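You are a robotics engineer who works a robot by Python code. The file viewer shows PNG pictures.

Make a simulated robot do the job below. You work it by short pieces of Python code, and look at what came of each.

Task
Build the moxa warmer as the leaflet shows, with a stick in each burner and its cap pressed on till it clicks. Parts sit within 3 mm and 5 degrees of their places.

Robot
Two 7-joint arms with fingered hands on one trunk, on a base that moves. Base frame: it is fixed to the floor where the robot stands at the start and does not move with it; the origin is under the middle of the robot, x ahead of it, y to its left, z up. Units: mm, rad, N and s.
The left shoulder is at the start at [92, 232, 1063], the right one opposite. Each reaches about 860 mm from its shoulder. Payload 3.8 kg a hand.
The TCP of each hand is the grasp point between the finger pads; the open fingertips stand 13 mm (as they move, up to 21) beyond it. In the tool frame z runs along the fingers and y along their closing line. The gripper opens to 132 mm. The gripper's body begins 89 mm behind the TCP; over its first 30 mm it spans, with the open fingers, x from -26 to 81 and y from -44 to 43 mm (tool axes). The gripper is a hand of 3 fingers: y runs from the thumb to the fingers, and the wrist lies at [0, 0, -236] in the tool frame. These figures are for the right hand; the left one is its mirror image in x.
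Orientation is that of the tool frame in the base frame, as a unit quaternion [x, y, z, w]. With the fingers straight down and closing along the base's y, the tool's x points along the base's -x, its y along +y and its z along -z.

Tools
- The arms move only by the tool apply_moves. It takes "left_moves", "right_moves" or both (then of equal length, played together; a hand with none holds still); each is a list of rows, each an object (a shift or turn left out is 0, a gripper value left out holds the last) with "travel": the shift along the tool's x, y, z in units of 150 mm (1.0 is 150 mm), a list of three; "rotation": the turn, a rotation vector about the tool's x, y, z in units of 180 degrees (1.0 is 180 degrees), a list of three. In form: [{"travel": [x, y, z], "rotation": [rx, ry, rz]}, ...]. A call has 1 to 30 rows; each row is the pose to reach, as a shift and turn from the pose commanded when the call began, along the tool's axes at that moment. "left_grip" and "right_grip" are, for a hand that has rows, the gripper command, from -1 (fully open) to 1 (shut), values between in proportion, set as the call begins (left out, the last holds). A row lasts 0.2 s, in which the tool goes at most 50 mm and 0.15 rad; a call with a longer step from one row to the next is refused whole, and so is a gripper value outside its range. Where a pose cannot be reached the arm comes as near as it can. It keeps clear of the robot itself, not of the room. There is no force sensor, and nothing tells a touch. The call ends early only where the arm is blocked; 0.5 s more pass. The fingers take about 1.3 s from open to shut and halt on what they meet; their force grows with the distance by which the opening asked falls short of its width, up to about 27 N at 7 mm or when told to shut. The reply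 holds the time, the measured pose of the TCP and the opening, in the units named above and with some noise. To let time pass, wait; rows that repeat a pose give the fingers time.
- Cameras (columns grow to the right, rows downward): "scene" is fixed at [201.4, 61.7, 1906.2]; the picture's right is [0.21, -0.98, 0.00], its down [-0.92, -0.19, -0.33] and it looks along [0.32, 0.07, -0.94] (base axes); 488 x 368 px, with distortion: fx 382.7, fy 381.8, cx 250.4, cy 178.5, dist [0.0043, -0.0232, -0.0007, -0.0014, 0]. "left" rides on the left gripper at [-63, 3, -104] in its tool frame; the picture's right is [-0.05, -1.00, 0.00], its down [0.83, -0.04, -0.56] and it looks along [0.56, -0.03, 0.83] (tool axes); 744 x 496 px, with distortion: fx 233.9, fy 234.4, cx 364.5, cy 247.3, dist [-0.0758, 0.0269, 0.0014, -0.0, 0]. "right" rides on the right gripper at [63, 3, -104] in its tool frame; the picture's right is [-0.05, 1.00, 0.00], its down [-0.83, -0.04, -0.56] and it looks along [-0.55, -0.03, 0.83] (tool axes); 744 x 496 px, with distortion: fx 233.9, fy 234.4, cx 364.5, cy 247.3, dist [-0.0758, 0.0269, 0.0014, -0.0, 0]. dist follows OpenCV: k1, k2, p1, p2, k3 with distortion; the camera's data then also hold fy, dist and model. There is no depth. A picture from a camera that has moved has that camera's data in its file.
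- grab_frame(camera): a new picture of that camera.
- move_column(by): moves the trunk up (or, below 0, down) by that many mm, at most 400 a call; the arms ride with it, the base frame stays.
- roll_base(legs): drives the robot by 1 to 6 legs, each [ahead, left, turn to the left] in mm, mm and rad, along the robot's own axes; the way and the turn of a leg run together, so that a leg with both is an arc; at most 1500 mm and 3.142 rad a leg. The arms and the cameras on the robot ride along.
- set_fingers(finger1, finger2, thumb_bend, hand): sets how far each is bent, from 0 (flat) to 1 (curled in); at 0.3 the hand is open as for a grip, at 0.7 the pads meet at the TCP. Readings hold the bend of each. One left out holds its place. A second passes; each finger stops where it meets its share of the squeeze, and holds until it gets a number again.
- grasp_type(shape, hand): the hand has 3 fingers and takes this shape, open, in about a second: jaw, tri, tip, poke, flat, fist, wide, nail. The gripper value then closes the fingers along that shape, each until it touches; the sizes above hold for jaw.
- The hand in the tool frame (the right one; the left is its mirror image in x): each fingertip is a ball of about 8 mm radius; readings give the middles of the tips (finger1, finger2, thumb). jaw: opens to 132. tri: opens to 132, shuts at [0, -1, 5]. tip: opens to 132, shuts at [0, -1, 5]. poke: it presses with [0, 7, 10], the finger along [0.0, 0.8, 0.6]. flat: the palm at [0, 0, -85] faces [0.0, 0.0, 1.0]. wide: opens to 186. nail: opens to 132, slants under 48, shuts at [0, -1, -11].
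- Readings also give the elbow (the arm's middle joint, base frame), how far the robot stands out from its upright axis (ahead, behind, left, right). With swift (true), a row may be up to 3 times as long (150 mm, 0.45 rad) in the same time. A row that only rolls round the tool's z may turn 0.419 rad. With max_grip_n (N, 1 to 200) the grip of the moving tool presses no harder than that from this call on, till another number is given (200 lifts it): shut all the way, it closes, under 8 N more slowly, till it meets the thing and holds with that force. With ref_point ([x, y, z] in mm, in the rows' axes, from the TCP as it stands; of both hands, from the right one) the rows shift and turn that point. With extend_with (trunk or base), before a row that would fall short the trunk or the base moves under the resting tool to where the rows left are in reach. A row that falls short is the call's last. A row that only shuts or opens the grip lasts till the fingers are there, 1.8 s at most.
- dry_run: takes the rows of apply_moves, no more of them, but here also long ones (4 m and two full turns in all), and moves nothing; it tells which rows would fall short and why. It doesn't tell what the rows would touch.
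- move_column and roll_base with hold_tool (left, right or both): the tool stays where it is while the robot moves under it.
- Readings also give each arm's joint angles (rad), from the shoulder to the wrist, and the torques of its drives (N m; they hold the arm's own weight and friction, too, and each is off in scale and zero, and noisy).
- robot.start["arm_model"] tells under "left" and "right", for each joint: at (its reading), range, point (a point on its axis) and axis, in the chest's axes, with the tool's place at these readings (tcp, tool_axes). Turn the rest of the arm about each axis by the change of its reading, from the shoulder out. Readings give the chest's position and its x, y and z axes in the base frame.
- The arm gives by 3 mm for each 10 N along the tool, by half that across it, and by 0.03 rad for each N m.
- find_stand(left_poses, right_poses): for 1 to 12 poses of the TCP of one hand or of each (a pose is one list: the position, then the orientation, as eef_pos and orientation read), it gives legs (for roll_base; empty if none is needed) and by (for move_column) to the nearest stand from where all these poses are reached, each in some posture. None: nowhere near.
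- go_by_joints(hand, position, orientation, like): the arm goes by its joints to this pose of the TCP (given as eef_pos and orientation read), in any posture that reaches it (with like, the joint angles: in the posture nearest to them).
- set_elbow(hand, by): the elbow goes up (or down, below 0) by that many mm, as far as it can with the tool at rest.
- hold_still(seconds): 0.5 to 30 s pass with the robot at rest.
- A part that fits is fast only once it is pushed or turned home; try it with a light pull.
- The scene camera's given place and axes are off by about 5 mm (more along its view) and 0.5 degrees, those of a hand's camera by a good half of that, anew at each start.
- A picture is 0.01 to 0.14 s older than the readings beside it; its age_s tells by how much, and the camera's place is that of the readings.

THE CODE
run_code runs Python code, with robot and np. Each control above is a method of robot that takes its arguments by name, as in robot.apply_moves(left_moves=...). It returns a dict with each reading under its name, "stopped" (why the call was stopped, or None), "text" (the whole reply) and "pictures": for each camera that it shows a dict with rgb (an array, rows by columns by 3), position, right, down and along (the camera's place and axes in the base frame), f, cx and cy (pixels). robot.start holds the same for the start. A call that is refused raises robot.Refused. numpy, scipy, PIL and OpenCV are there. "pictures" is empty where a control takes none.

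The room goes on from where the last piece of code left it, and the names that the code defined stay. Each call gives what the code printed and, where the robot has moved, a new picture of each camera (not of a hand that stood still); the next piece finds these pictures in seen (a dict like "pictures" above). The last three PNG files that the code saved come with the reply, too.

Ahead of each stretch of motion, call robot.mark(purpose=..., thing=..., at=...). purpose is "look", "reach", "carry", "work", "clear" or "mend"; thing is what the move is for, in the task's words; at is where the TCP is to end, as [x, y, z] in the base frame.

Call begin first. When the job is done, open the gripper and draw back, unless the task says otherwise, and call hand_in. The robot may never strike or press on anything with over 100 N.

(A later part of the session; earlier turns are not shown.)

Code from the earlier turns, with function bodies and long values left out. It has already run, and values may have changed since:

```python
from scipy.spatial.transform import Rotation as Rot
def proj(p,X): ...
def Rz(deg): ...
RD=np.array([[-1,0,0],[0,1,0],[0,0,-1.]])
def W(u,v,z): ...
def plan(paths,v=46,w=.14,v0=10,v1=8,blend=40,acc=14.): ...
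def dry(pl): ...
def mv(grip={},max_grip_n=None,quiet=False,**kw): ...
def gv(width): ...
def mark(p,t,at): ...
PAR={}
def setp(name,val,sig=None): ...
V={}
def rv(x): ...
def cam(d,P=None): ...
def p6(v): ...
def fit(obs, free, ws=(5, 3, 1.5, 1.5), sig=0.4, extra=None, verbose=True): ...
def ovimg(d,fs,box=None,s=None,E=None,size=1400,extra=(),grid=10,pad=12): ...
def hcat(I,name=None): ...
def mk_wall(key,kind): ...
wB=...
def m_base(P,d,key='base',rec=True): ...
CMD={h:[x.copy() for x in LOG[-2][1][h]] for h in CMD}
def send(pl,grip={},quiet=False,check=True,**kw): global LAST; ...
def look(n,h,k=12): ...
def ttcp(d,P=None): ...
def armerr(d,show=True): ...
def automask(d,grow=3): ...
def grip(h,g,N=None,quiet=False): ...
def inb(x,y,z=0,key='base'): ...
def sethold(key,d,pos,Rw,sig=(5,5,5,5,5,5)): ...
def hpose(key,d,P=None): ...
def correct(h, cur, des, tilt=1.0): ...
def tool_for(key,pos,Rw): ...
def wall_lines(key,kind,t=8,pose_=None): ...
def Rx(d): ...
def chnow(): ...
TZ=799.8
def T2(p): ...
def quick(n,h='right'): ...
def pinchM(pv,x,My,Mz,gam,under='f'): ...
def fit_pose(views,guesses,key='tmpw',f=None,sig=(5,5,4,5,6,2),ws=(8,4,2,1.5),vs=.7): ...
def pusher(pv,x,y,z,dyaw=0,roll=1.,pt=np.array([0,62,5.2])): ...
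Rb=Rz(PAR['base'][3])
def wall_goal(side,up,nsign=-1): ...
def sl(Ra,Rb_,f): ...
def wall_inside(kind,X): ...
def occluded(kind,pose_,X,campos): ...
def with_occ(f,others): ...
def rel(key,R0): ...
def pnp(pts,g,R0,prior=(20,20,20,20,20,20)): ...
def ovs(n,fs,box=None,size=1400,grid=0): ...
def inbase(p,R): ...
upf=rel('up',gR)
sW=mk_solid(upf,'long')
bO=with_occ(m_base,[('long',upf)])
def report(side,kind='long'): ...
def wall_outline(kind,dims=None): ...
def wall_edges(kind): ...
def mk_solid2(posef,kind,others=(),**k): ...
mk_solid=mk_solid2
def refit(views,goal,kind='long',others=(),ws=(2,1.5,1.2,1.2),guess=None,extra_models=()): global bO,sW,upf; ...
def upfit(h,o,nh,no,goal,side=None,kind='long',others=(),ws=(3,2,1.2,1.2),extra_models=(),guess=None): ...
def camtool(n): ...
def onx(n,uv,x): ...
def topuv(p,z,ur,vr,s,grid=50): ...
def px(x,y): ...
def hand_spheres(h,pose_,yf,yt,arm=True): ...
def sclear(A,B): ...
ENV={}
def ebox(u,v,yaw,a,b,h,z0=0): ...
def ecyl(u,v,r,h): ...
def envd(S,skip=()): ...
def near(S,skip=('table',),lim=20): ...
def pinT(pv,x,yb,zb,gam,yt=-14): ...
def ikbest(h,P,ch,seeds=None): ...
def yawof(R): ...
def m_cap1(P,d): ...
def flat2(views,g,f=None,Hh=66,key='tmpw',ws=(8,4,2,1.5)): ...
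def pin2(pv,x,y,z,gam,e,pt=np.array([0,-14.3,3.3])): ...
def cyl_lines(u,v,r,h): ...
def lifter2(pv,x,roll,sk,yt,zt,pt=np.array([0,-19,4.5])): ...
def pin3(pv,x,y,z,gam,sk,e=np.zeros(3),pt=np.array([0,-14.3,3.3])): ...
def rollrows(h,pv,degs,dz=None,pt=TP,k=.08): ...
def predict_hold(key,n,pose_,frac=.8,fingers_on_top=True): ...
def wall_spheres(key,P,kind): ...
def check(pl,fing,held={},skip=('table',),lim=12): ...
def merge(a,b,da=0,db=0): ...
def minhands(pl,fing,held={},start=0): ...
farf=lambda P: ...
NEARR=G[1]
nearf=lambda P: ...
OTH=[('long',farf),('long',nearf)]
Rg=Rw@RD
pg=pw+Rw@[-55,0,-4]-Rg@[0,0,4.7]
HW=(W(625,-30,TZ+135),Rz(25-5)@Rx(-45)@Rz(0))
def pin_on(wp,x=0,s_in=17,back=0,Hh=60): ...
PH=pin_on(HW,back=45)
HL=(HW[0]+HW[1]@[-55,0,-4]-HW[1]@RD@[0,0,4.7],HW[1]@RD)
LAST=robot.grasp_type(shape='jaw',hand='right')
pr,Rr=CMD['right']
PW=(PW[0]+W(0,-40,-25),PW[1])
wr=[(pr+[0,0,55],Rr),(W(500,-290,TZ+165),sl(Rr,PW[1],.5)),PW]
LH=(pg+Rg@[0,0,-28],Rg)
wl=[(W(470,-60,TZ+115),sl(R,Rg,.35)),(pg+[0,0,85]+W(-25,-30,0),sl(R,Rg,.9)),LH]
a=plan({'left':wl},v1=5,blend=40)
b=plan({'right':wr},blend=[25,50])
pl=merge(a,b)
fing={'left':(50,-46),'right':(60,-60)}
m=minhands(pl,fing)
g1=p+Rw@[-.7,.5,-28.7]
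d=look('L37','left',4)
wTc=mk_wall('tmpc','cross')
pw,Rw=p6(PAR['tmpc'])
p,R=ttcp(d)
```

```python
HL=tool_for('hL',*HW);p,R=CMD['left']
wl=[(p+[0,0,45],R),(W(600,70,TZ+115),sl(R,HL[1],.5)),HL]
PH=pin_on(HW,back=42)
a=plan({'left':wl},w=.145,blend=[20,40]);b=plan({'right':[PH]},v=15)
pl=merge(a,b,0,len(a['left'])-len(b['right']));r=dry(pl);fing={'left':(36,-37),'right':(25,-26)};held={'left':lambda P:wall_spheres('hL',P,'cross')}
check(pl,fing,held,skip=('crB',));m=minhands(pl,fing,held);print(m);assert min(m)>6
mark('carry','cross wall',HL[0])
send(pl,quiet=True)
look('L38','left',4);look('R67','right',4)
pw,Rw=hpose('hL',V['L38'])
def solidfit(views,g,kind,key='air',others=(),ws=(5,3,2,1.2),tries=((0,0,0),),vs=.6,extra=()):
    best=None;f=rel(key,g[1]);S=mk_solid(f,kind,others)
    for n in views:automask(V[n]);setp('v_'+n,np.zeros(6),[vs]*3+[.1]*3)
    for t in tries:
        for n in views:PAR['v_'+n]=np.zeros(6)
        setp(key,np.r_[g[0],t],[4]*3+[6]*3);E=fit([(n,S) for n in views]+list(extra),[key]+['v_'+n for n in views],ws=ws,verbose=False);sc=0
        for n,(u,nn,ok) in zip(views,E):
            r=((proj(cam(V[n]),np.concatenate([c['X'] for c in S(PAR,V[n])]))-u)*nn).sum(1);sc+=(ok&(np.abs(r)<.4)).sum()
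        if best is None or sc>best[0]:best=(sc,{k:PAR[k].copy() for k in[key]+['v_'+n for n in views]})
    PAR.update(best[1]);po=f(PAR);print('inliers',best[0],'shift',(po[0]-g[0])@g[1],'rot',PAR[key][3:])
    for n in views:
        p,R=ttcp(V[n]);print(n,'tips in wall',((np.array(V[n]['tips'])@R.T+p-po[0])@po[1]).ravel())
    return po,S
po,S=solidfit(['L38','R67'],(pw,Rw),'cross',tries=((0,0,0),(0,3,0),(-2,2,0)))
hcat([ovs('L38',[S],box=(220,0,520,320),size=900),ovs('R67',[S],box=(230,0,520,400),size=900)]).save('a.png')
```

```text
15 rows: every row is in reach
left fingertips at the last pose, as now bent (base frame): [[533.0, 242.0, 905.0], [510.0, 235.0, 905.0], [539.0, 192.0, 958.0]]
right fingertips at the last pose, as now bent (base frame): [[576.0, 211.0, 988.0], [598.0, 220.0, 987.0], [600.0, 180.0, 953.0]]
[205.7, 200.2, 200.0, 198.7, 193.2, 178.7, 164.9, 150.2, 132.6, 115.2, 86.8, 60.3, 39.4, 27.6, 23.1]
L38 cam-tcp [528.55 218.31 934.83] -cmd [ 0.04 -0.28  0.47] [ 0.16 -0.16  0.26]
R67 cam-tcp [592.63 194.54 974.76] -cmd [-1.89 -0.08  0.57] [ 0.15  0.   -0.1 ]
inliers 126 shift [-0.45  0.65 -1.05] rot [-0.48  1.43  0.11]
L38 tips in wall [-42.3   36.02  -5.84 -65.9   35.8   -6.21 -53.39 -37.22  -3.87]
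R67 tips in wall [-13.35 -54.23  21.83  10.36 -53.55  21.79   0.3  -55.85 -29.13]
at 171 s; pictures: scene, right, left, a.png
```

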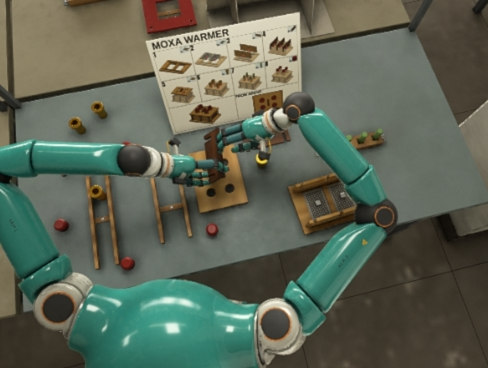

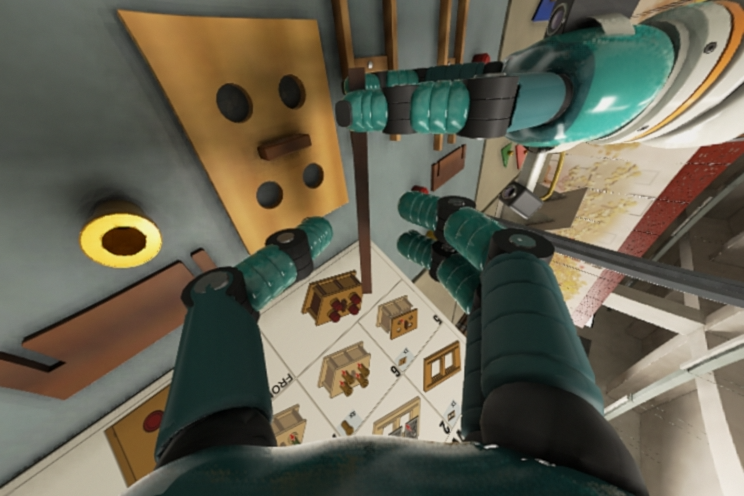

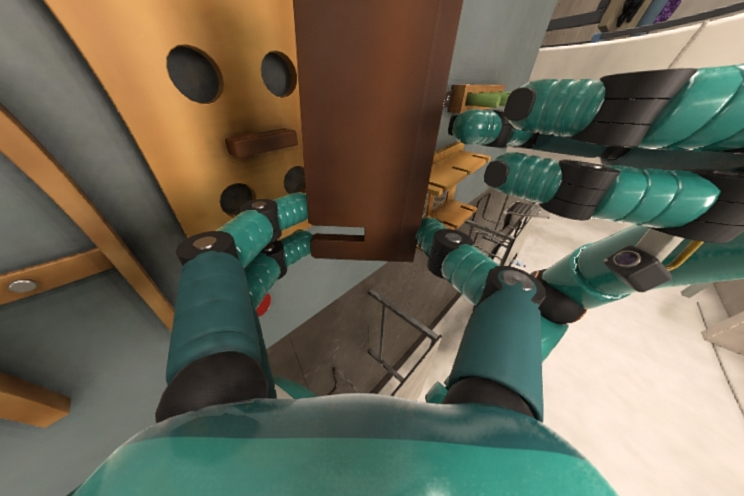

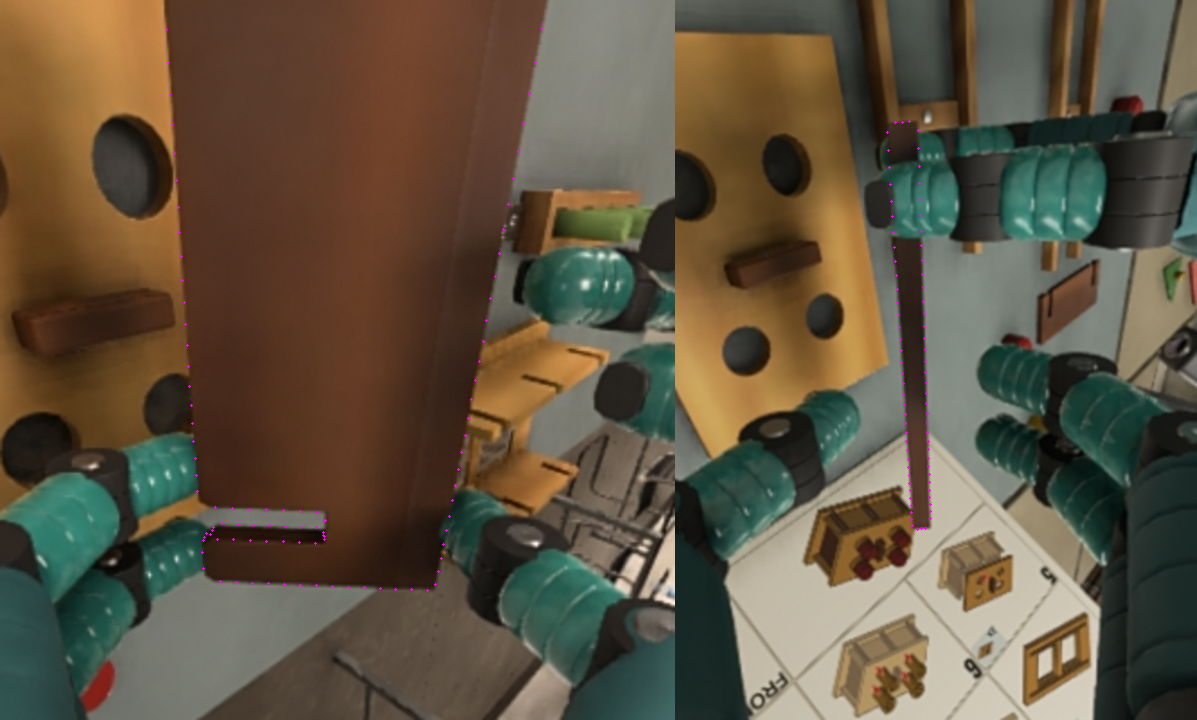

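```python
eR,_=armerr(V['R67']);P=pin_on(po,s_in=17);P=(P[0]-eR,P[1])
mark('reach','cross wall',P[0])
mv(right=[P],v=18,v1=4,quiet=True)
grip('right',1,N=12)
def cross_goal(yk,up,nsign=1):
    n=Rb[:,1]*nsign;y=np.array([0,0,-1.]);return inb(0,yk,30+up)+4*n,np.c_[np.cross(y,n),y,n]
quick('R68','right');sethold('hR',V['R68'],*po)
T=np.array(LAST['right_fingertips']);assert T[:2,1].mean()-T[2,1]>18
H=tool_for('hR',*cross_goal(0,76));p,R=CMD['left'];pr,Rr=CMD['right']
LW=(p+R@[0,0,-45],R);LW2=(W(560,45,TZ+175),Rz(25-12)@Rx(-48)@RD)
mark('clear','cross wall',LW[0])
grip('left',gv(76),quiet=True)
a=plan({'left':[LW,LW2]},v=30,blend=15);b=plan({'right':[(pr+Rr@[0,0,-25],Rr),(W(500,-250,TZ+175),sl(Rr,H[1],.8)),H]},blend=[15,40],v1=5)
pl=merge(a,b,0,1);r=dry(pl);fing={'left':(46,-46),'right':(11,-11)};held={'right':lambda P:wall_spheres('hR',P,'cross')}
check(pl,fing,held,skip=('crB',));print(minhands(pl,fing,held))
mark('carry','cross wall',H[0])
send(pl)
look('R69','right',8);look('L39','left',8);g=hpose('hR',V['R69'])
ovimg(V['R69'],[m_base],box=(100,0,644,420),grid=20,extra=wall_lines('hR','cross',pose_=g)).save('a.png')
ovimg(V['L39'],[m_base],box=(300,150,560,330),grid=10,extra=wall_lines('hR','cross',pose_=g)).save('b.png')
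```

```text
R67 true [593.32 194.4  974.59] err [-1.21 -0.22  0.4 ] [ 0.14 -0.04 -0.12]
right pos [585.3 223.4 944.1] dp [0.14 1.06 0.45] drot [0.01 0.11 0.13] w 3.2 tips [[11.6, 9.4, 5.3], [-11.8, 7.4, 4.7], [-0.4, -11.9, 4.1]] q [ 1.96  1.12 -1.04  1.62  2.25 -1.29 -0.88] tau [13.1, 4.42, 6.2, -0.57, 0.54, 0.42, 0.09]
11 rows: every row is in reach
left fingertips at the last pose, as now bent (base frame): [[494.0, 307.0, 937.0], [471.0, 301.0, 937.0], [496.0, 244.0, 1007.0]]
right fingertips at the last pose, as now bent (base frame): [[545.0, -108.0, 929.0], [567.0, -97.0, 929.0], [566.0, -120.0, 930.0]]
0 [('hands', 11.0)]
[11.0, 28.4, 59.7, 97.9, 130.6, 164.3, 197.2, 234.1, 267.1, 289.1, 299.5]
left pos [489.8 277.7 975.2] dp [1.29 0.25 0.4 ] drot [-0.1  -0.19  0.15] w 75.7 tips [[-11.6, 46.5, 5.0], [12.3, 45.9, 4.6], [0.3, -46.7, 3.1]] q [ 2.31  1.49 -1.4   2.26 -1.02  0.72 -0.24] tau [11.27, 1.34, 5.32, -2.03, 0.11, -0.66, 0.05]
right pos [ 560.8 -110.7  932.4] dp [ 0.76 -0.85 -2.06] drot [ 0.11 -0.16 -0.13] w 3.6 tips [[11.6, 9.4, 5.3], [-11.8, 7.4, 4.7], [-0.4, -11.9, 4.1]] q [ 1.96  1.73 -1.06  1.88  1.89 -1.77 -1.31] tau [7.6, 4.56, 5.53, -1.78, 0.03, -0.01, 0.05]
R69 cam-tcp [ 560.98 -110.54  933.47] -cmd [ 0.95 -0.69 -0.99] [ 0.02 -0.12 -0.18]
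L39 cam-tcp [488.9  278.06 976.22] -cmd [0.39 0.61 1.42] [-0.17 -0.11  0.22]
at 177 s; pictures: scene, right, left, a.png, b.png
```

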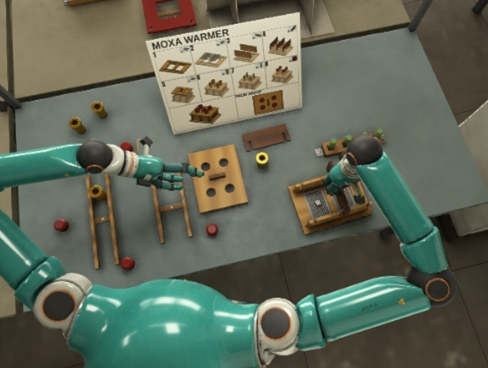

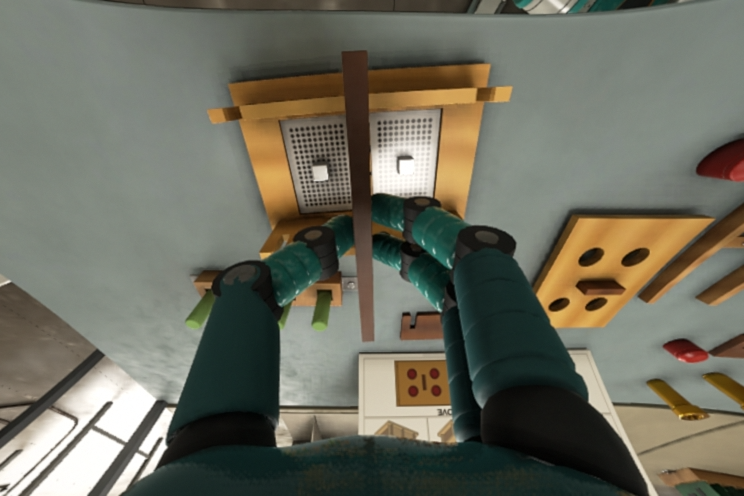

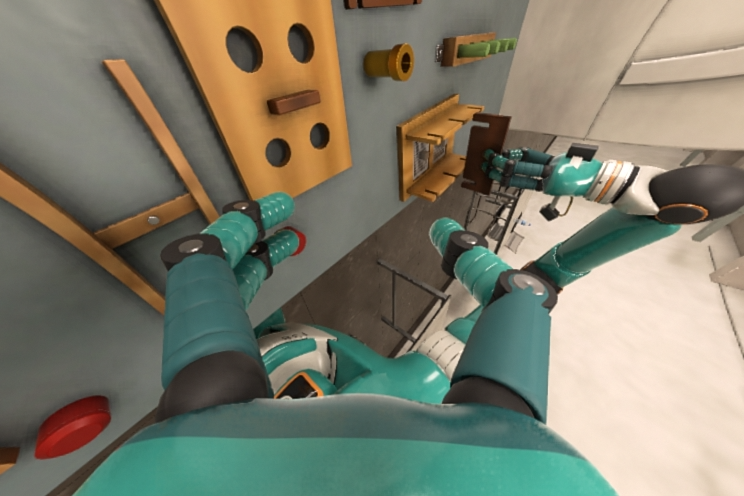

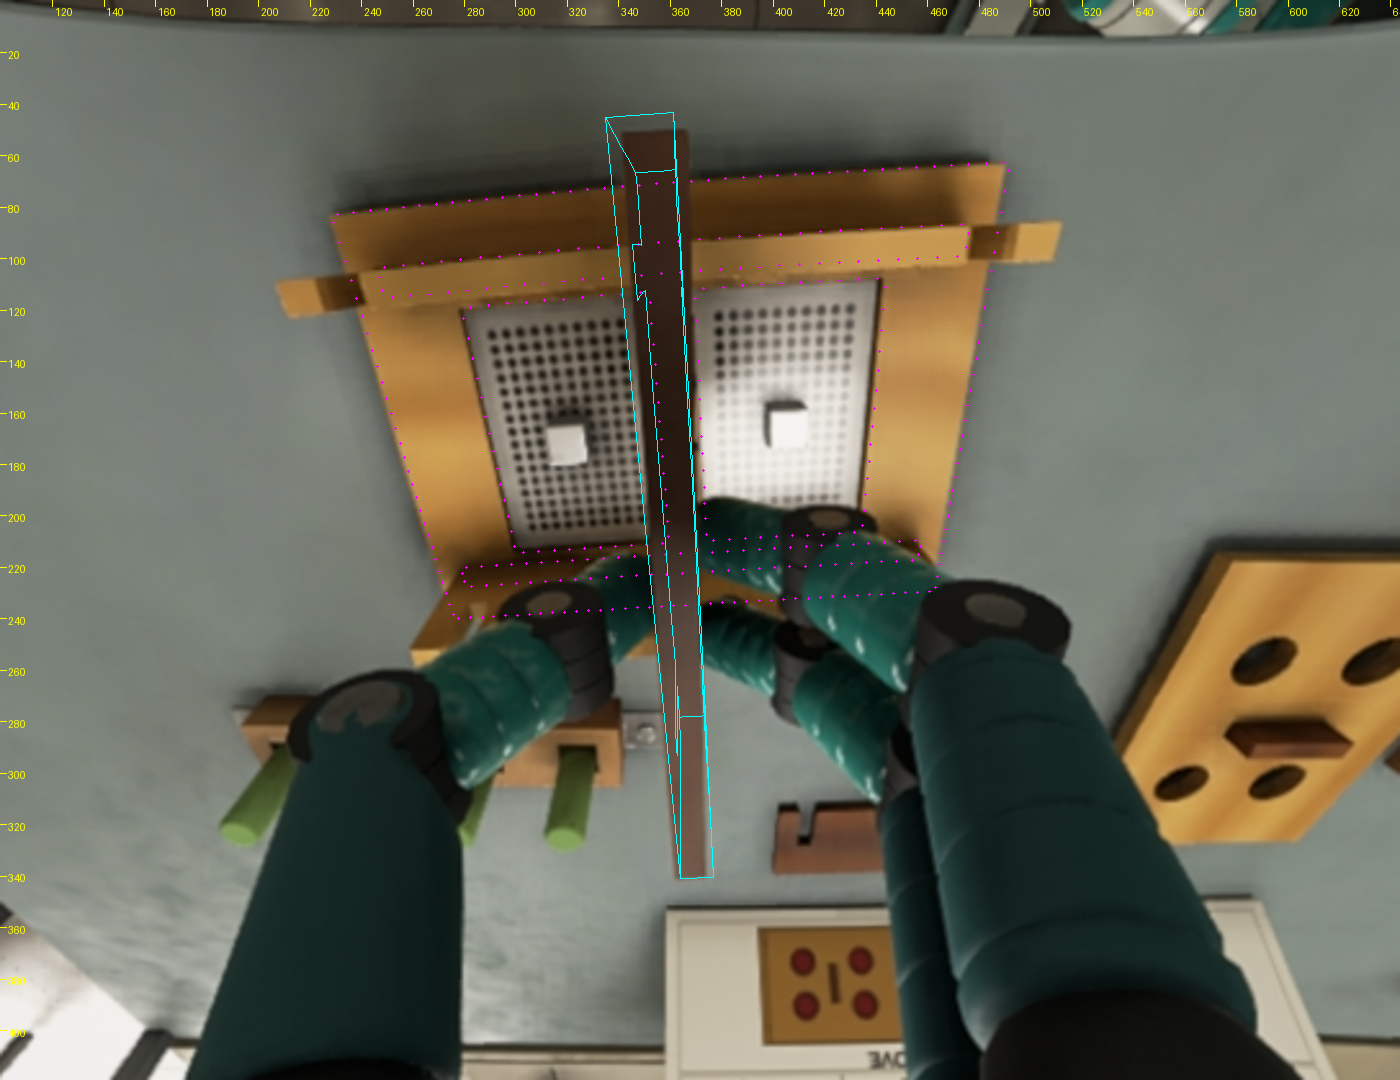

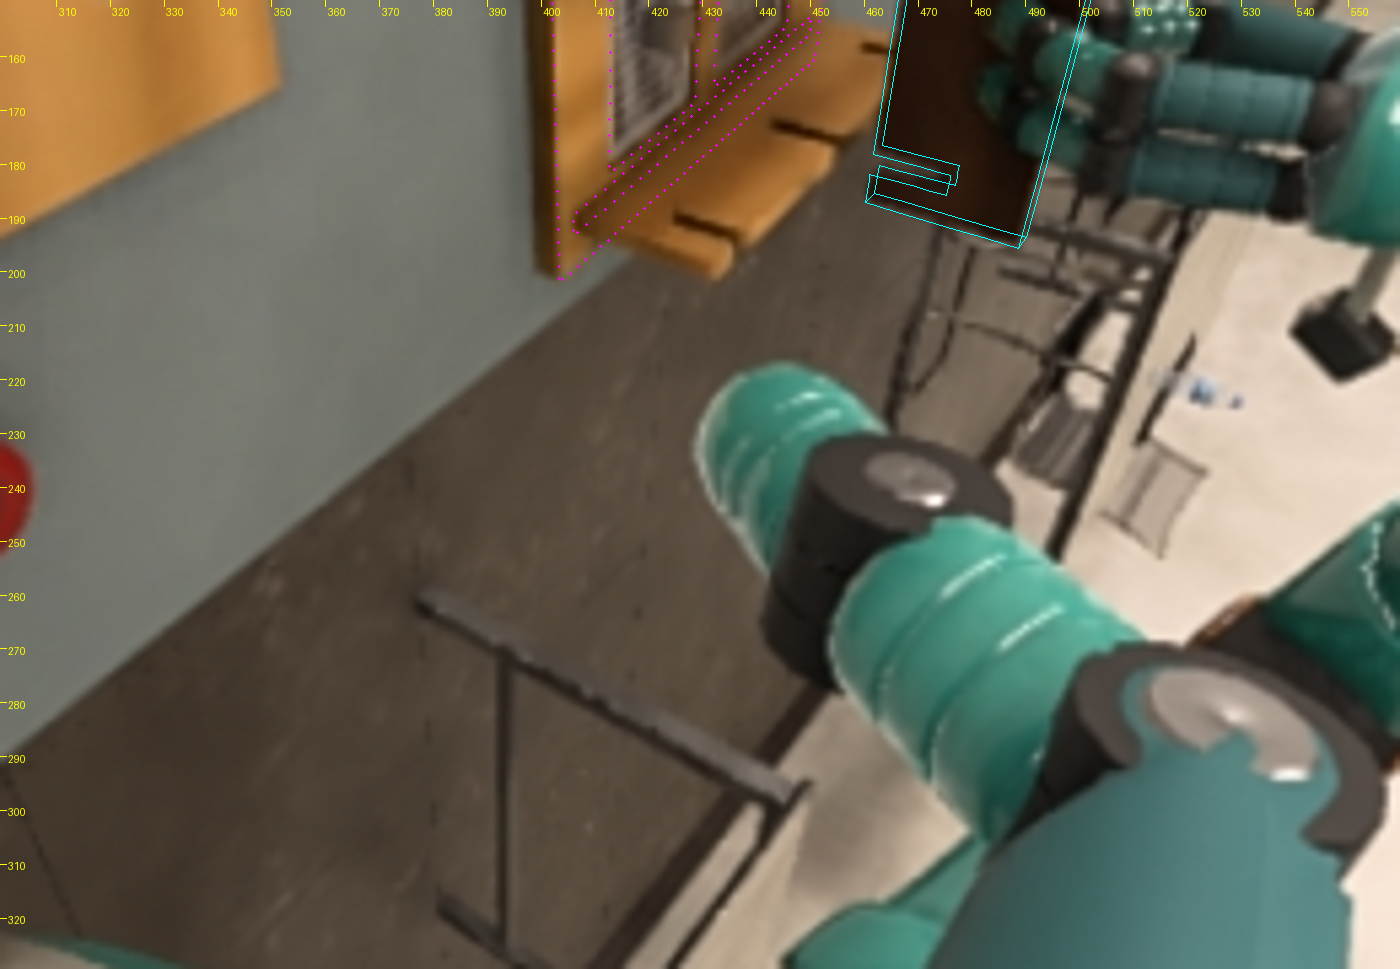

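```python
import inspect
ENV.pop('crB',None)
views=['R69','L39']
for n in views: automask(V[n]);setp('v_'+n,np.zeros(6),[1.2]*3+[.15]*3)
gl=cross_goal(0,76); gs=hpose('hR',V['R69'])
b0=with_occ(m_base,[('cross',lambda P:gs)]+OTH)
sF=mk_solid(farf,'long',[('cross',lambda P:gs),('long',nearf)]);sN=mk_solid(nearf,'long',[('cross',lambda P:gs),('long',farf)])
fit([(n,f) for n in views for f in (b0,sF,sN)],['v_'+n for n in views],ws=(3,1.5),verbose=2)
sF=mk_solid(farf,'long',[('cross',lambda P:upf(P)),('long',nearf)]);sN=mk_solid(nearf,'long',[('cross',lambda P:upf(P)),('long',farf)])
refit(views,gl,kind='cross',others=OTH,guess=gs,ws=(4,2,1.5,1.2),extra_models=(sF,sN))
armerr(V['R69'])
ovs('R69',[sW,bO,sF,sN]).save('a.png');ovs('L39',[sW,bO,sF,sN]).save('b.png')
```

```text
R69/m_base n=128/360 med=0.10; R69/s_wall n=42/398 med=0.23; R69/s_wall n=74/398 med=0.32; L39/m_base n=127/360 med=0.18; L39/s_wall n=108/398 med=0.28; L39/s_wall n=74/398 med=0.16
  v_R69 [-1.12  0.2  -0.09 -0.17  0.1   0.07] +- [0.31 0.38 0.18 0.08 0.08 0.06]
  v_L39 [-0.14 -0.75  0.03 -0.02 -0.06  0.03] +- [0.7  0.73 0.79 0.09 0.09 0.09]
R69/s_wall n=68/302 med=0.14; R69/m_base n=130/360 med=0.12; R69/s_wall n=42/398 med=0.22; R69/s_wall n=70/398 med=0.29; L39/s_wall n=63/302 med=0.13; L39/m_base n=125/360 med=0.18; L39/s_wall n=106/398 med=0.27; L39/s_wall n=78/398 med=0.18
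  up [ 559.03 -108.33  916.52   -3.17    1.54    0.03] +- [0.25 0.46 0.36 0.96 0.07 0.31]
+end [73.41 -5.42 74.82]
-end [-70.81  -1.55  74.8 ]
top [  1.38  -0.17 134.76]
R69 true [ 560.04 -110.02  933.61] err [ 0.01 -0.17 -0.85] [ 0.21 -0.21 -0.19]
at 177 s; pictures: a.png, b.png
```

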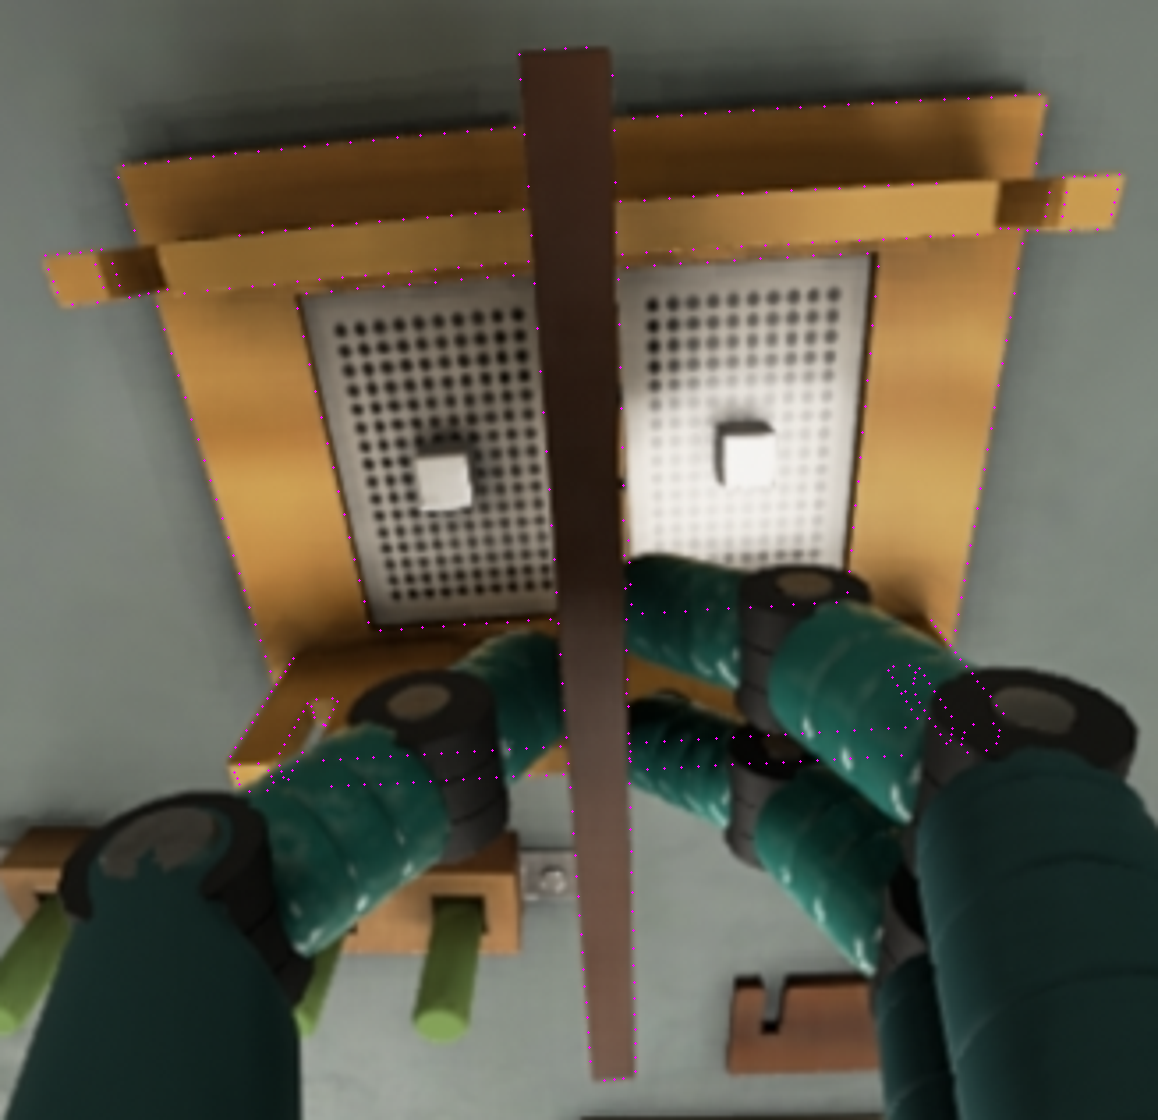

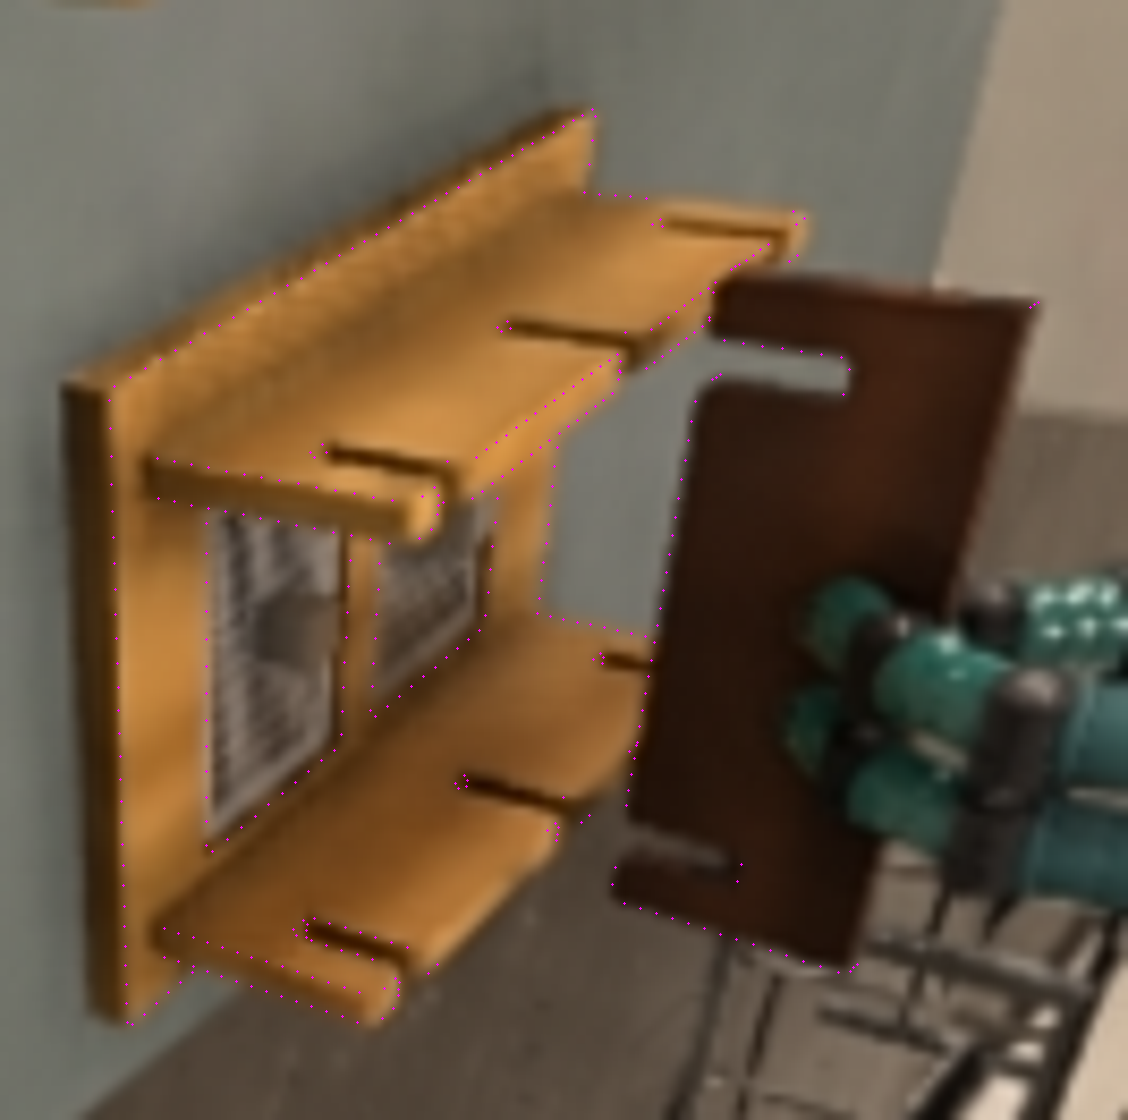

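```python
d=V['R69'];print(np.array(d['tips']),LAST['right_fingertips'])
p,R=upf(PAR);tp,tR=ttcp(d);print('tips in wall',((np.array(d['tips'])@tR.T+tp-p)@R))
print('guess rot',np.degrees(Rot.from_matrix(gl[1].T@gs[1]).as_rotvec()),(gs[0]-gl[0])@gl[1])
print('cam L in base',inbase(cam(V['L39'])['position'],None),'cam R',inbase(cam(d)['position'],None))
for t in(-6,-4,-2,0,2):
    setp('up',np.r_[p,t,1.5,0],[3,3,3,.01,3,3])
    E=fit([(n,f) for n in views for f in(sW,bO,sF,sN)],['up']+['v_'+n for n in views],ws=(2,1.2,1.2),verbose=0)
    o=[]
    for j,n in((0,'R69'),(4,'L39')):
        u,nn,ok=E[j];r=((proj(cam(V[n]),np.concatenate([c['X'] for c in sW(PAR,V[n])]))-u)*nn).sum(1)[ok];o+=[ok.sum(),np.round(np.sqrt(np.mean(np.minimum(r**2,.5))),3)]
    p2,R2=upf(PAR);tp,tR=ttcp(d);print(t,o,((np.array(d['tips'])@tR.T+tp-p2)@R2)[:,2]+4)
```

```text
[[ 11.6   9.4   5.3]
 [-11.8   7.4   4.7]
 [ -0.4 -11.9   4.1]] [[11.6, 9.4, 5.3], [-11.8, 7.4, 4.7], [-0.4, -11.9, 4.1]]
tips in wall [[-11.67 -12.22   6.54]
 [ 11.76 -12.73   5.02]
 [  0.79 -12.14 -14.52]]
guess rot [-0.04  0.18 -0.12] [ 0.54  1.   -1.07]
cam L in base [211.81 436.85 235.92] cam R [-58.97   3.44 224.15]
-6 [np.int64(44), np.float64(0.389), np.int64(70), np.float64(0.364)] [  9.28   7.73 -11.76]
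-4 [np.int64(42), np.float64(0.266), np.int64(67), np.float64(0.314)] [ 10.81   9.3  -10.24]
-2 [np.int64(68), np.float64(0.258), np.int64(63), np.float64(0.302)] [ 10.2    8.69 -10.87]
0 [np.int64(48), np.float64(0.436), np.int64(57), np.float64(0.241)] [ 10.09   8.35 -11.08]
2 [np.int64(15), np.float64(0.567), np.int64(57), np.float64(0.301)] [11.54 10.16 -9.4 ]
at 177 s; pictures: none, as the robot has not moved
```

```python
setp('up',np.r_[p,-2.4,1.5,0],[3,3,3,.3,3,3])
fit([(n,f) for n in views for f in(sW,bO,sF,sN)],['up']+['v_'+n for n in views],ws=(2,1.2,1.2),verbose=1)
cur=upf(PAR);sethold('hR',V['R69'],*cur)
des=cross_goal(0,62.5);P=correct('right',cur,des);print(P[0]-CMD['right'][0])
mark('carry','middle cross wall',P[0])
mv(right=[P],v=10,v0=6,v1=4)
def cfit(h,o,nh,no,yk,up,key,nsign=1,oth=None,tsig=1.0):
    global upf,sW,bO,sF,sN
    oth=oth or OTH;views=[nh];look(nh,h,8)
    if o:look(no,o,8);views.append(no)
    for n in views: automask(V[n]);setp('v_'+n,np.zeros(6),[1.2]*3+[.15]*3)
    gl=cross_goal(yk,up,nsign);gs=hpose(key,V[nh]);ex=[x for x in oth if x[0]=='cross']
    b0=with_occ(m_base,[('cross',lambda P:gs)]+oth)
    sF=mk_solid(farf,'long',[('cross',lambda P:gs),('long',nearf)]+ex);sN=mk_solid(nearf,'long',[('cross',lambda P:gs),('long',farf)]+ex)
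    fit([(n,f) for n in views for f in (b0,sF,sN)],['v_'+n for n in views],ws=(3,1.5),verbose=0)
    gs=hpose(key,V[nh])
    setp('up',np.r_[gs[0],np.degrees(Rot.from_matrix(gl[1].T@gs[1]).as_rotvec())],[3,3,3,tsig,3,3]);print('guess',(gs[0]-gl[0])@gl[1],PAR['up'][3:]);upf=rel('up',gl[1])
    sW=mk_solid(upf,'cross',oth);bO=with_occ(m_base,[('cross',upf)]+oth)
    sF=mk_solid(farf,'long',[('cross',upf),('long',nearf)]+ex);sN=mk_solid(nearf,'long',[('cross',upf),('long',farf)]+ex)
    fit([(n,f) for n in views for f in(sW,bO,sF,sN)],['up']+['v_'+n for n in views],ws=(3,2,1.2,1.2),verbose=1)
    p,R=upf(PAR)
    for nm,X in(('+slot',(55,30,-4)),('-slot',(-55,30,-4)),('top',(0,-30,-4))):print(nm,inbase(p+R@X,R))
    armerr(V[nh]);tp,tR=ttcp(V[nh]);print('tips in wall',((np.array(V[nh]['tips'])@tR.T+tp-p)@R).ravel())
    return p,R
cur=cfit('right','left','R70','L40',0,62.5,'hR')
ovs('R70',[sW,bO,sF,sN]).save('a.png');ovs('L40',[sW,bO,sF,sN]).save('b.png')
```

```text
R69/s_wall n=68/302 med=0.15; R69/m_base n=130/360 med=0.12; R69/s_wall n=42/398 med=0.25; R69/s_wall n=97/398 med=0.25; L39/s_wall n=63/302 med=0.16; L39/m_base n=126/360 med=0.18; L39/s_wall n=105/398 med=0.28; L39/s_wall n=77/398 med=0.17
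  up [ 558.88 -108.07  916.67   -2.48    1.55    0.03] +- [0.19 0.27 0.31 0.29 0.07 0.31]
[ -1.59  -0.   -12.32]
right pos [ 559.7 -110.1  921.2] dp [ 1.25 -0.25 -0.94] drot [ 0.09 -0.08  0.12] w 3.6 tips [[11.6, 9.4, 5.3], [-11.8, 7.4, 4.7], [-0.4, -11.9, 4.1]] q [ 1.92  1.75 -1.06  1.87  1.92 -1.73 -1.36] tau [8.13, 4.55, 5.95, -1.93, 0.2, -0.03, 0.05]
R70 cam-tcp [ 558.71 -109.04  922.04] -cmd [ 0.26  0.81 -0.1 ] [ 0.18 -0.08  0.09]
L40 cam-tcp [488.79 277.88 976.3 ] -cmd [0.27 0.43 1.5 ] [-0.16 -0.11  0.21]
guess [ 0.25 -0.28  0.24] [ 0.09 -0.22 -0.01]
R70/s_wall n=66/302 med=0.16; R70/m_base n=127/360 med=0.14; R70/s_wall n=38/398 med=0.22; R70/s_wall n=71/398 med=0.37; L40/s_wall n=61/302 med=0.10; L40/m_base n=127/360 med=0.18; L40/s_wall n=88/398 med=0.24; L40/s_wall n=66/398 med=0.20
  up [ 557.09 -107.29  904.64   -0.21   -0.26   -0.2 ] +- [0.22 0.36 0.34 0.71 0.08 0.31]
+slot [55.38  0.15 62.89]
-slot [-54.62  -0.35  62.5 ]
top [  0.17   0.12 122.69]
R70 true [ 558.59 -109.78  921.68] err [ 0.14  0.07 -0.47] [ 0.34 -0.16  0.02]
tips in wall [-11.67 -12.27   6.46  11.77 -12.72   4.93   0.79 -12.28 -14.61]
at 178 s; pictures: scene, right, a.png, b.png
```

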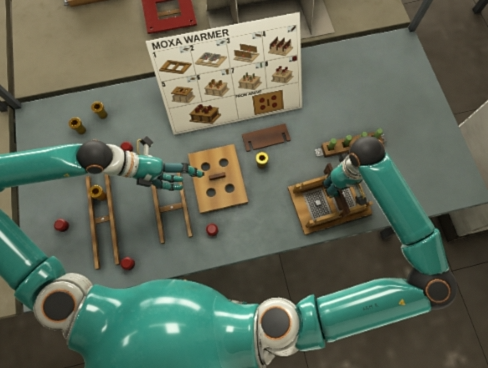

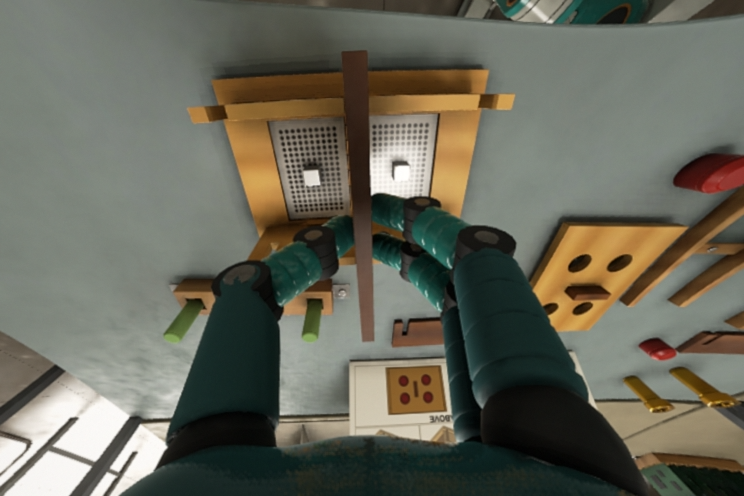

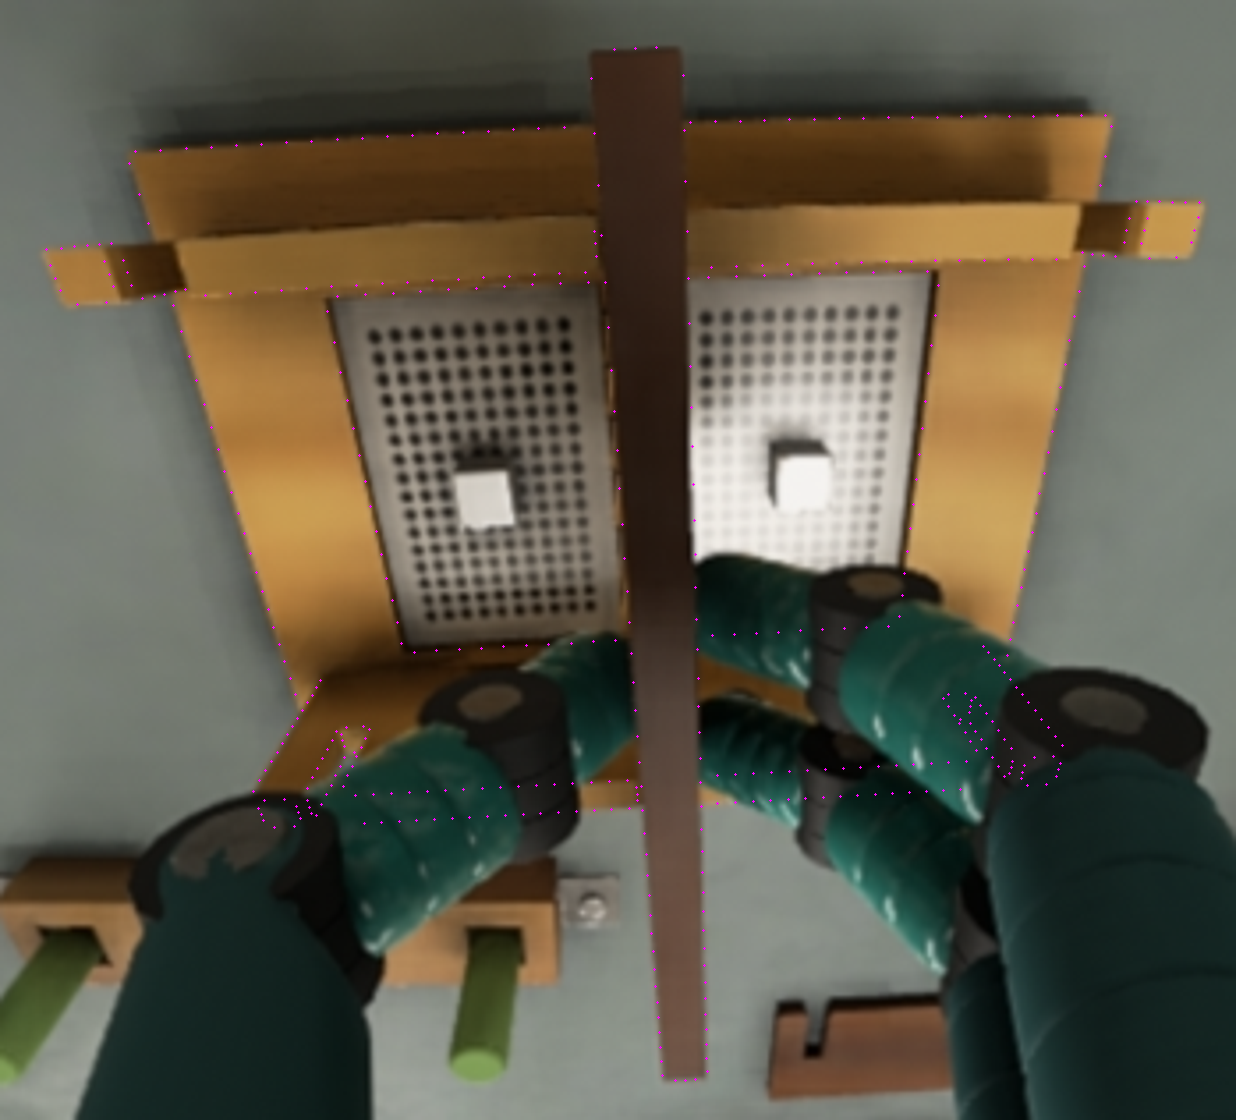

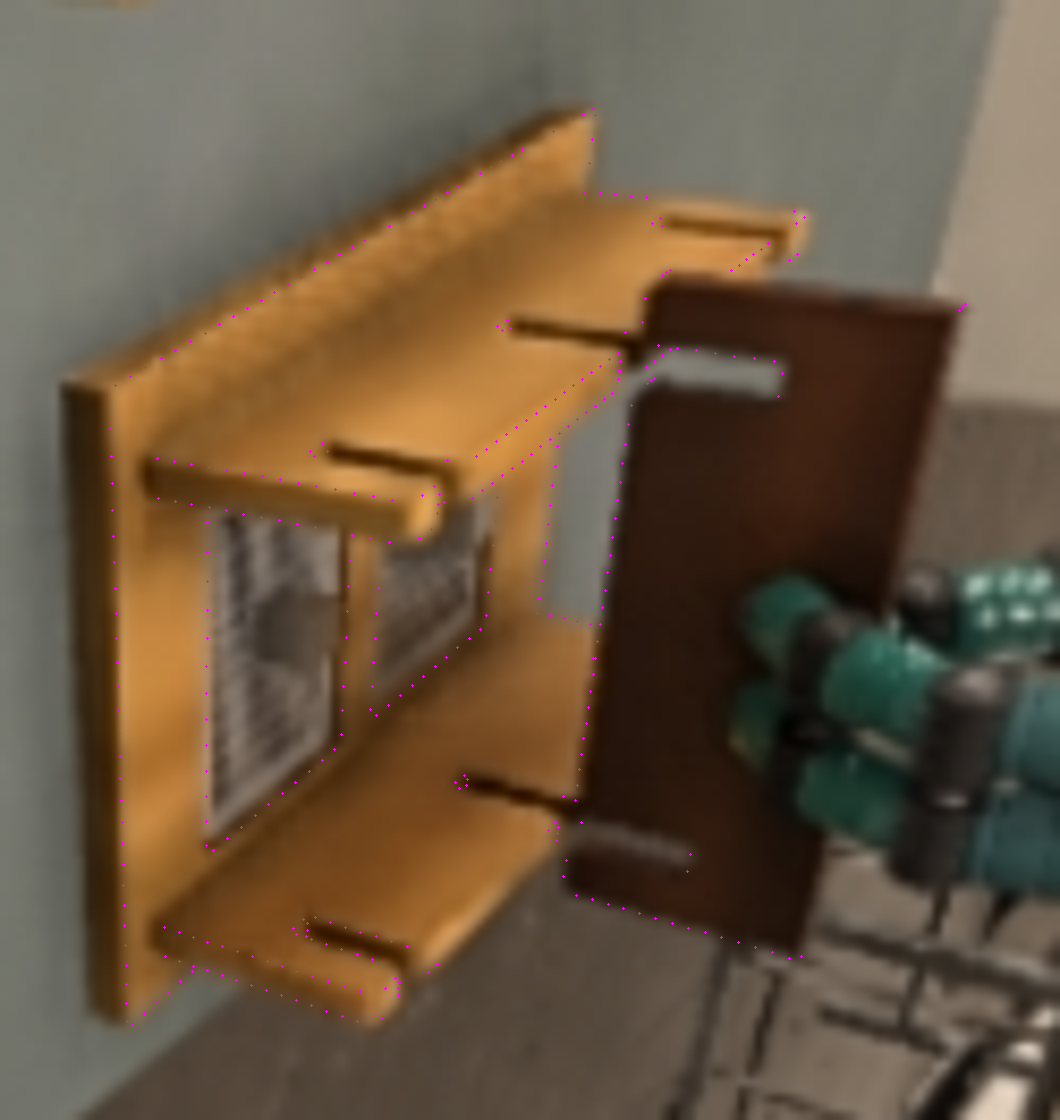

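```python
sethold('hR',V['R70'],*cur)
P=correct('right',cur,cross_goal(0,20),tilt=0.0)
mark('carry','middle cross wall',P[0]-[0,0,20])
mv(right=[P],v=9,v0=5,v1=5)
cur=cfit('right','left','R71','L41',0,20,'hR')
ovs('L41',[sW,bO,sF,sN]).save('b.png')
```

```text
right pos [ 558.4 -109.4  880.1] dp [0.19 0.6  0.63] drot [ 0.2  -0.05  0.13] w 3.6 tips [[11.6, 9.4, 5.3], [-11.8, 7.4, 4.7], [-0.4, -11.9, 4.1]] q [ 1.83  1.76 -1.09  1.93  1.87 -1.62 -1.36] tau [7.03, 5.15, 5.67, -1.02, 0.26, 0.2, 0.03]
R71 cam-tcp [ 558.41 -109.74  879.53] -cmd [0.2  0.25 0.07] [ 0.14 -0.1   0.23]
L41 cam-tcp [488.88 277.79 976.19] -cmd [0.37 0.34 1.39] [-0.15 -0.1   0.21]
guess [-0.14 -0.17  0.01] [-0.01 -0.21 -0.17]
R71/s_wall n=64/302 med=0.13; R71/m_base n=112/360 med=0.19; R71/s_wall n=47/398 med=0.18; R71/s_wall n=78/398 med=0.45; L41/s_wall n=49/302 med=0.23; L41/m_base n=110/360 med=0.27; L41/s_wall n=99/398 med=0.22; L41/s_wall n=60/398 med=0.19
  up [ 556.59 -107.33  862.43   -0.02    0.03    0.06] +- [0.22 0.34 0.39 0.71 0.08 0.36]
+slot [54.78  0.18 20.42]
-slot [-55.22   0.25  20.53]
top [-0.16  0.24 80.48]
R71 true [ 558.25 -109.97  879.15] err [ 0.04  0.03 -0.31] [ 0.47 -0.04  0.22]
tips in wall [-11.68 -11.91   6.25  11.76 -12.46   4.82   0.86 -11.98 -14.77]
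at 180 s; pictures: scene, right, b.png
```

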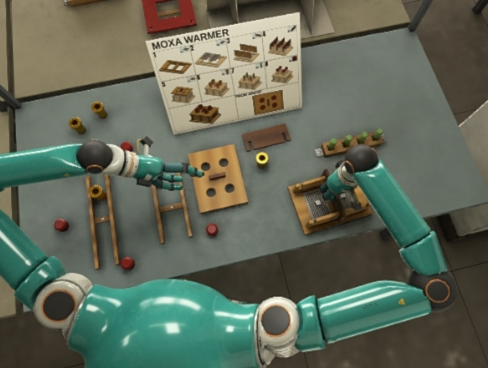

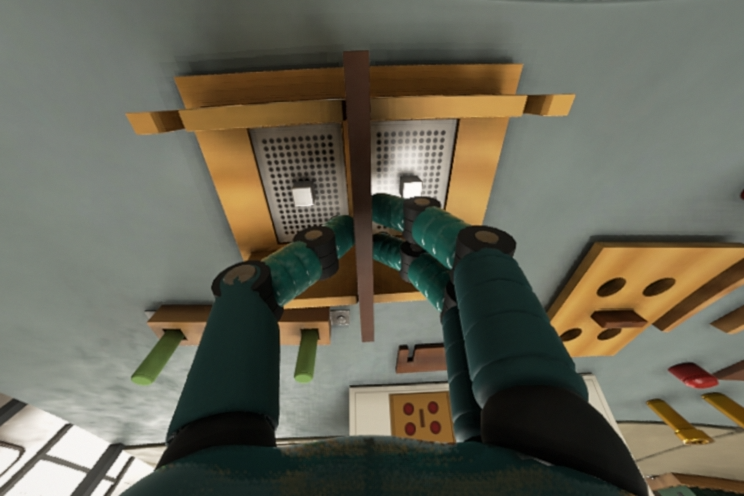

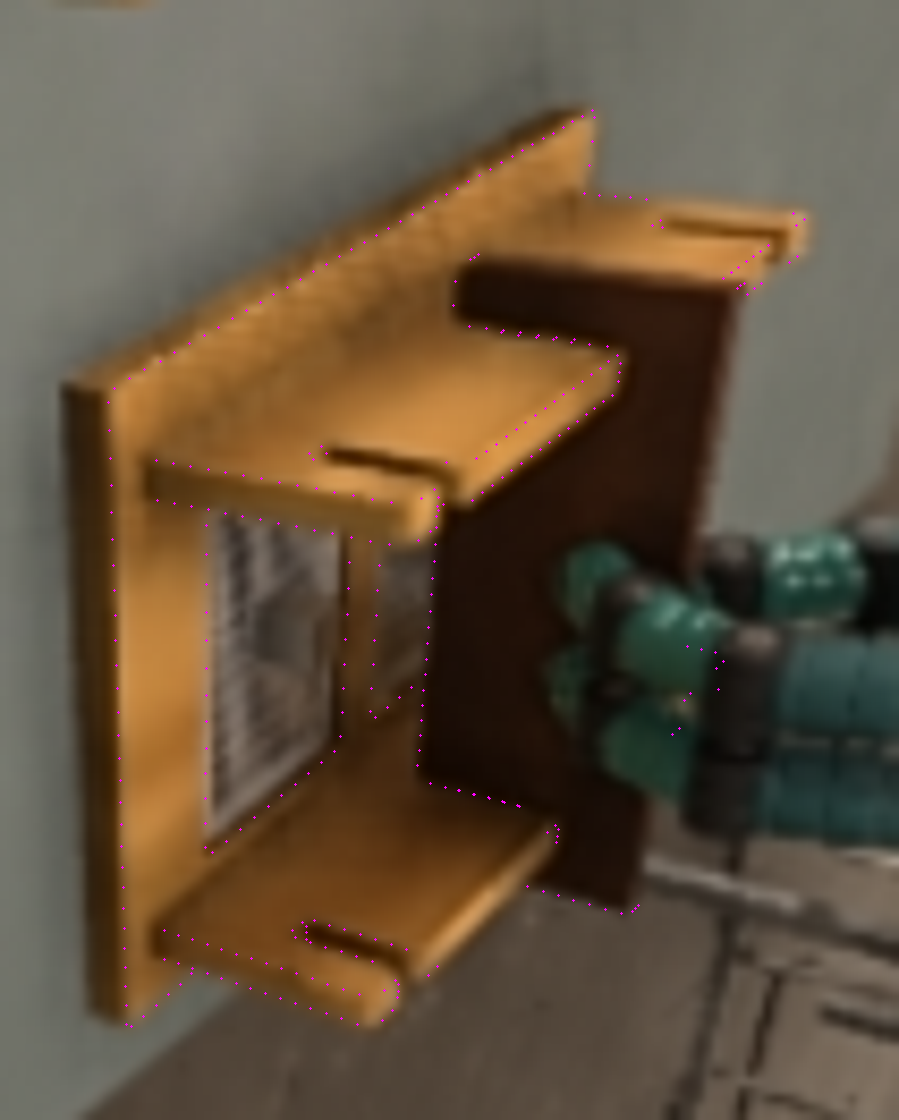

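```python
P=(CMD['right'][0]-[0,0,22.0],CMD['right'][1])
mark('work','middle cross wall',P[0])
mv(right=[P],v=8,v0=6,v1=3)
cur=cfit('right','left','R72','L42',0,0,'hR')
ovs('L42',[sW,bO,sF,sN]).save('b.png')
```

```text
right pos [ 558.2 -110.1  858.9] dp [-0.01 -0.1   1.43] drot [ 0.23 -0.16  0.12] w 3.3 tips [[11.6, 9.4, 5.3], [-11.8, 7.4, 4.7], [0.2, -11.0, 3.9]] q [ 1.79  1.76 -1.11  1.94  1.85 -1.56 -1.36] tau [6.23, 5.33, 4.76, -0.93, 0.17, 0.1, 0.03]
R72 cam-tcp [ 559.48 -108.84  859.27] -cmd [1.27 1.15 1.8 ] [ 0.12 -0.15  0.25]
L42 cam-tcp [488.7  277.98 976.4 ] -cmd [0.19 0.53 1.6 ] [-0.16 -0.12  0.21]
guess [0.22 0.79 0.12] [-0.14 -0.24 -0.15]
R72/s_wall n=65/302 med=0.19; R72/m_base n=103/360 med=0.21; R72/s_wall n=58/398 med=0.22; R72/s_wall n=74/398 med=0.48; L42/s_wall n=24/302 med=0.14; L42/m_base n=93/360 med=0.26; L42/s_wall n=127/398 med=0.18; L42/s_wall n=56/398 med=0.23
  up [ 556.84 -107.04  841.23    0.06    0.02   -0.42] +- [0.22 0.41 0.49 0.83 0.08 0.47]
+slot [55.38  0.36 -0.33]
-slot [-54.61   0.4   -1.14]
top [-0.05  0.33 59.26]
R72 true [ 558.51 -109.76  858.18] err [0.3  0.23 0.71] [ 0.4  -0.1   0.25]
tips in wall [-11.61 -12.21   6.18  11.83 -12.57   4.76   0.31 -12.49 -13.96]
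at 180 s; pictures: scene, right, b.png
```

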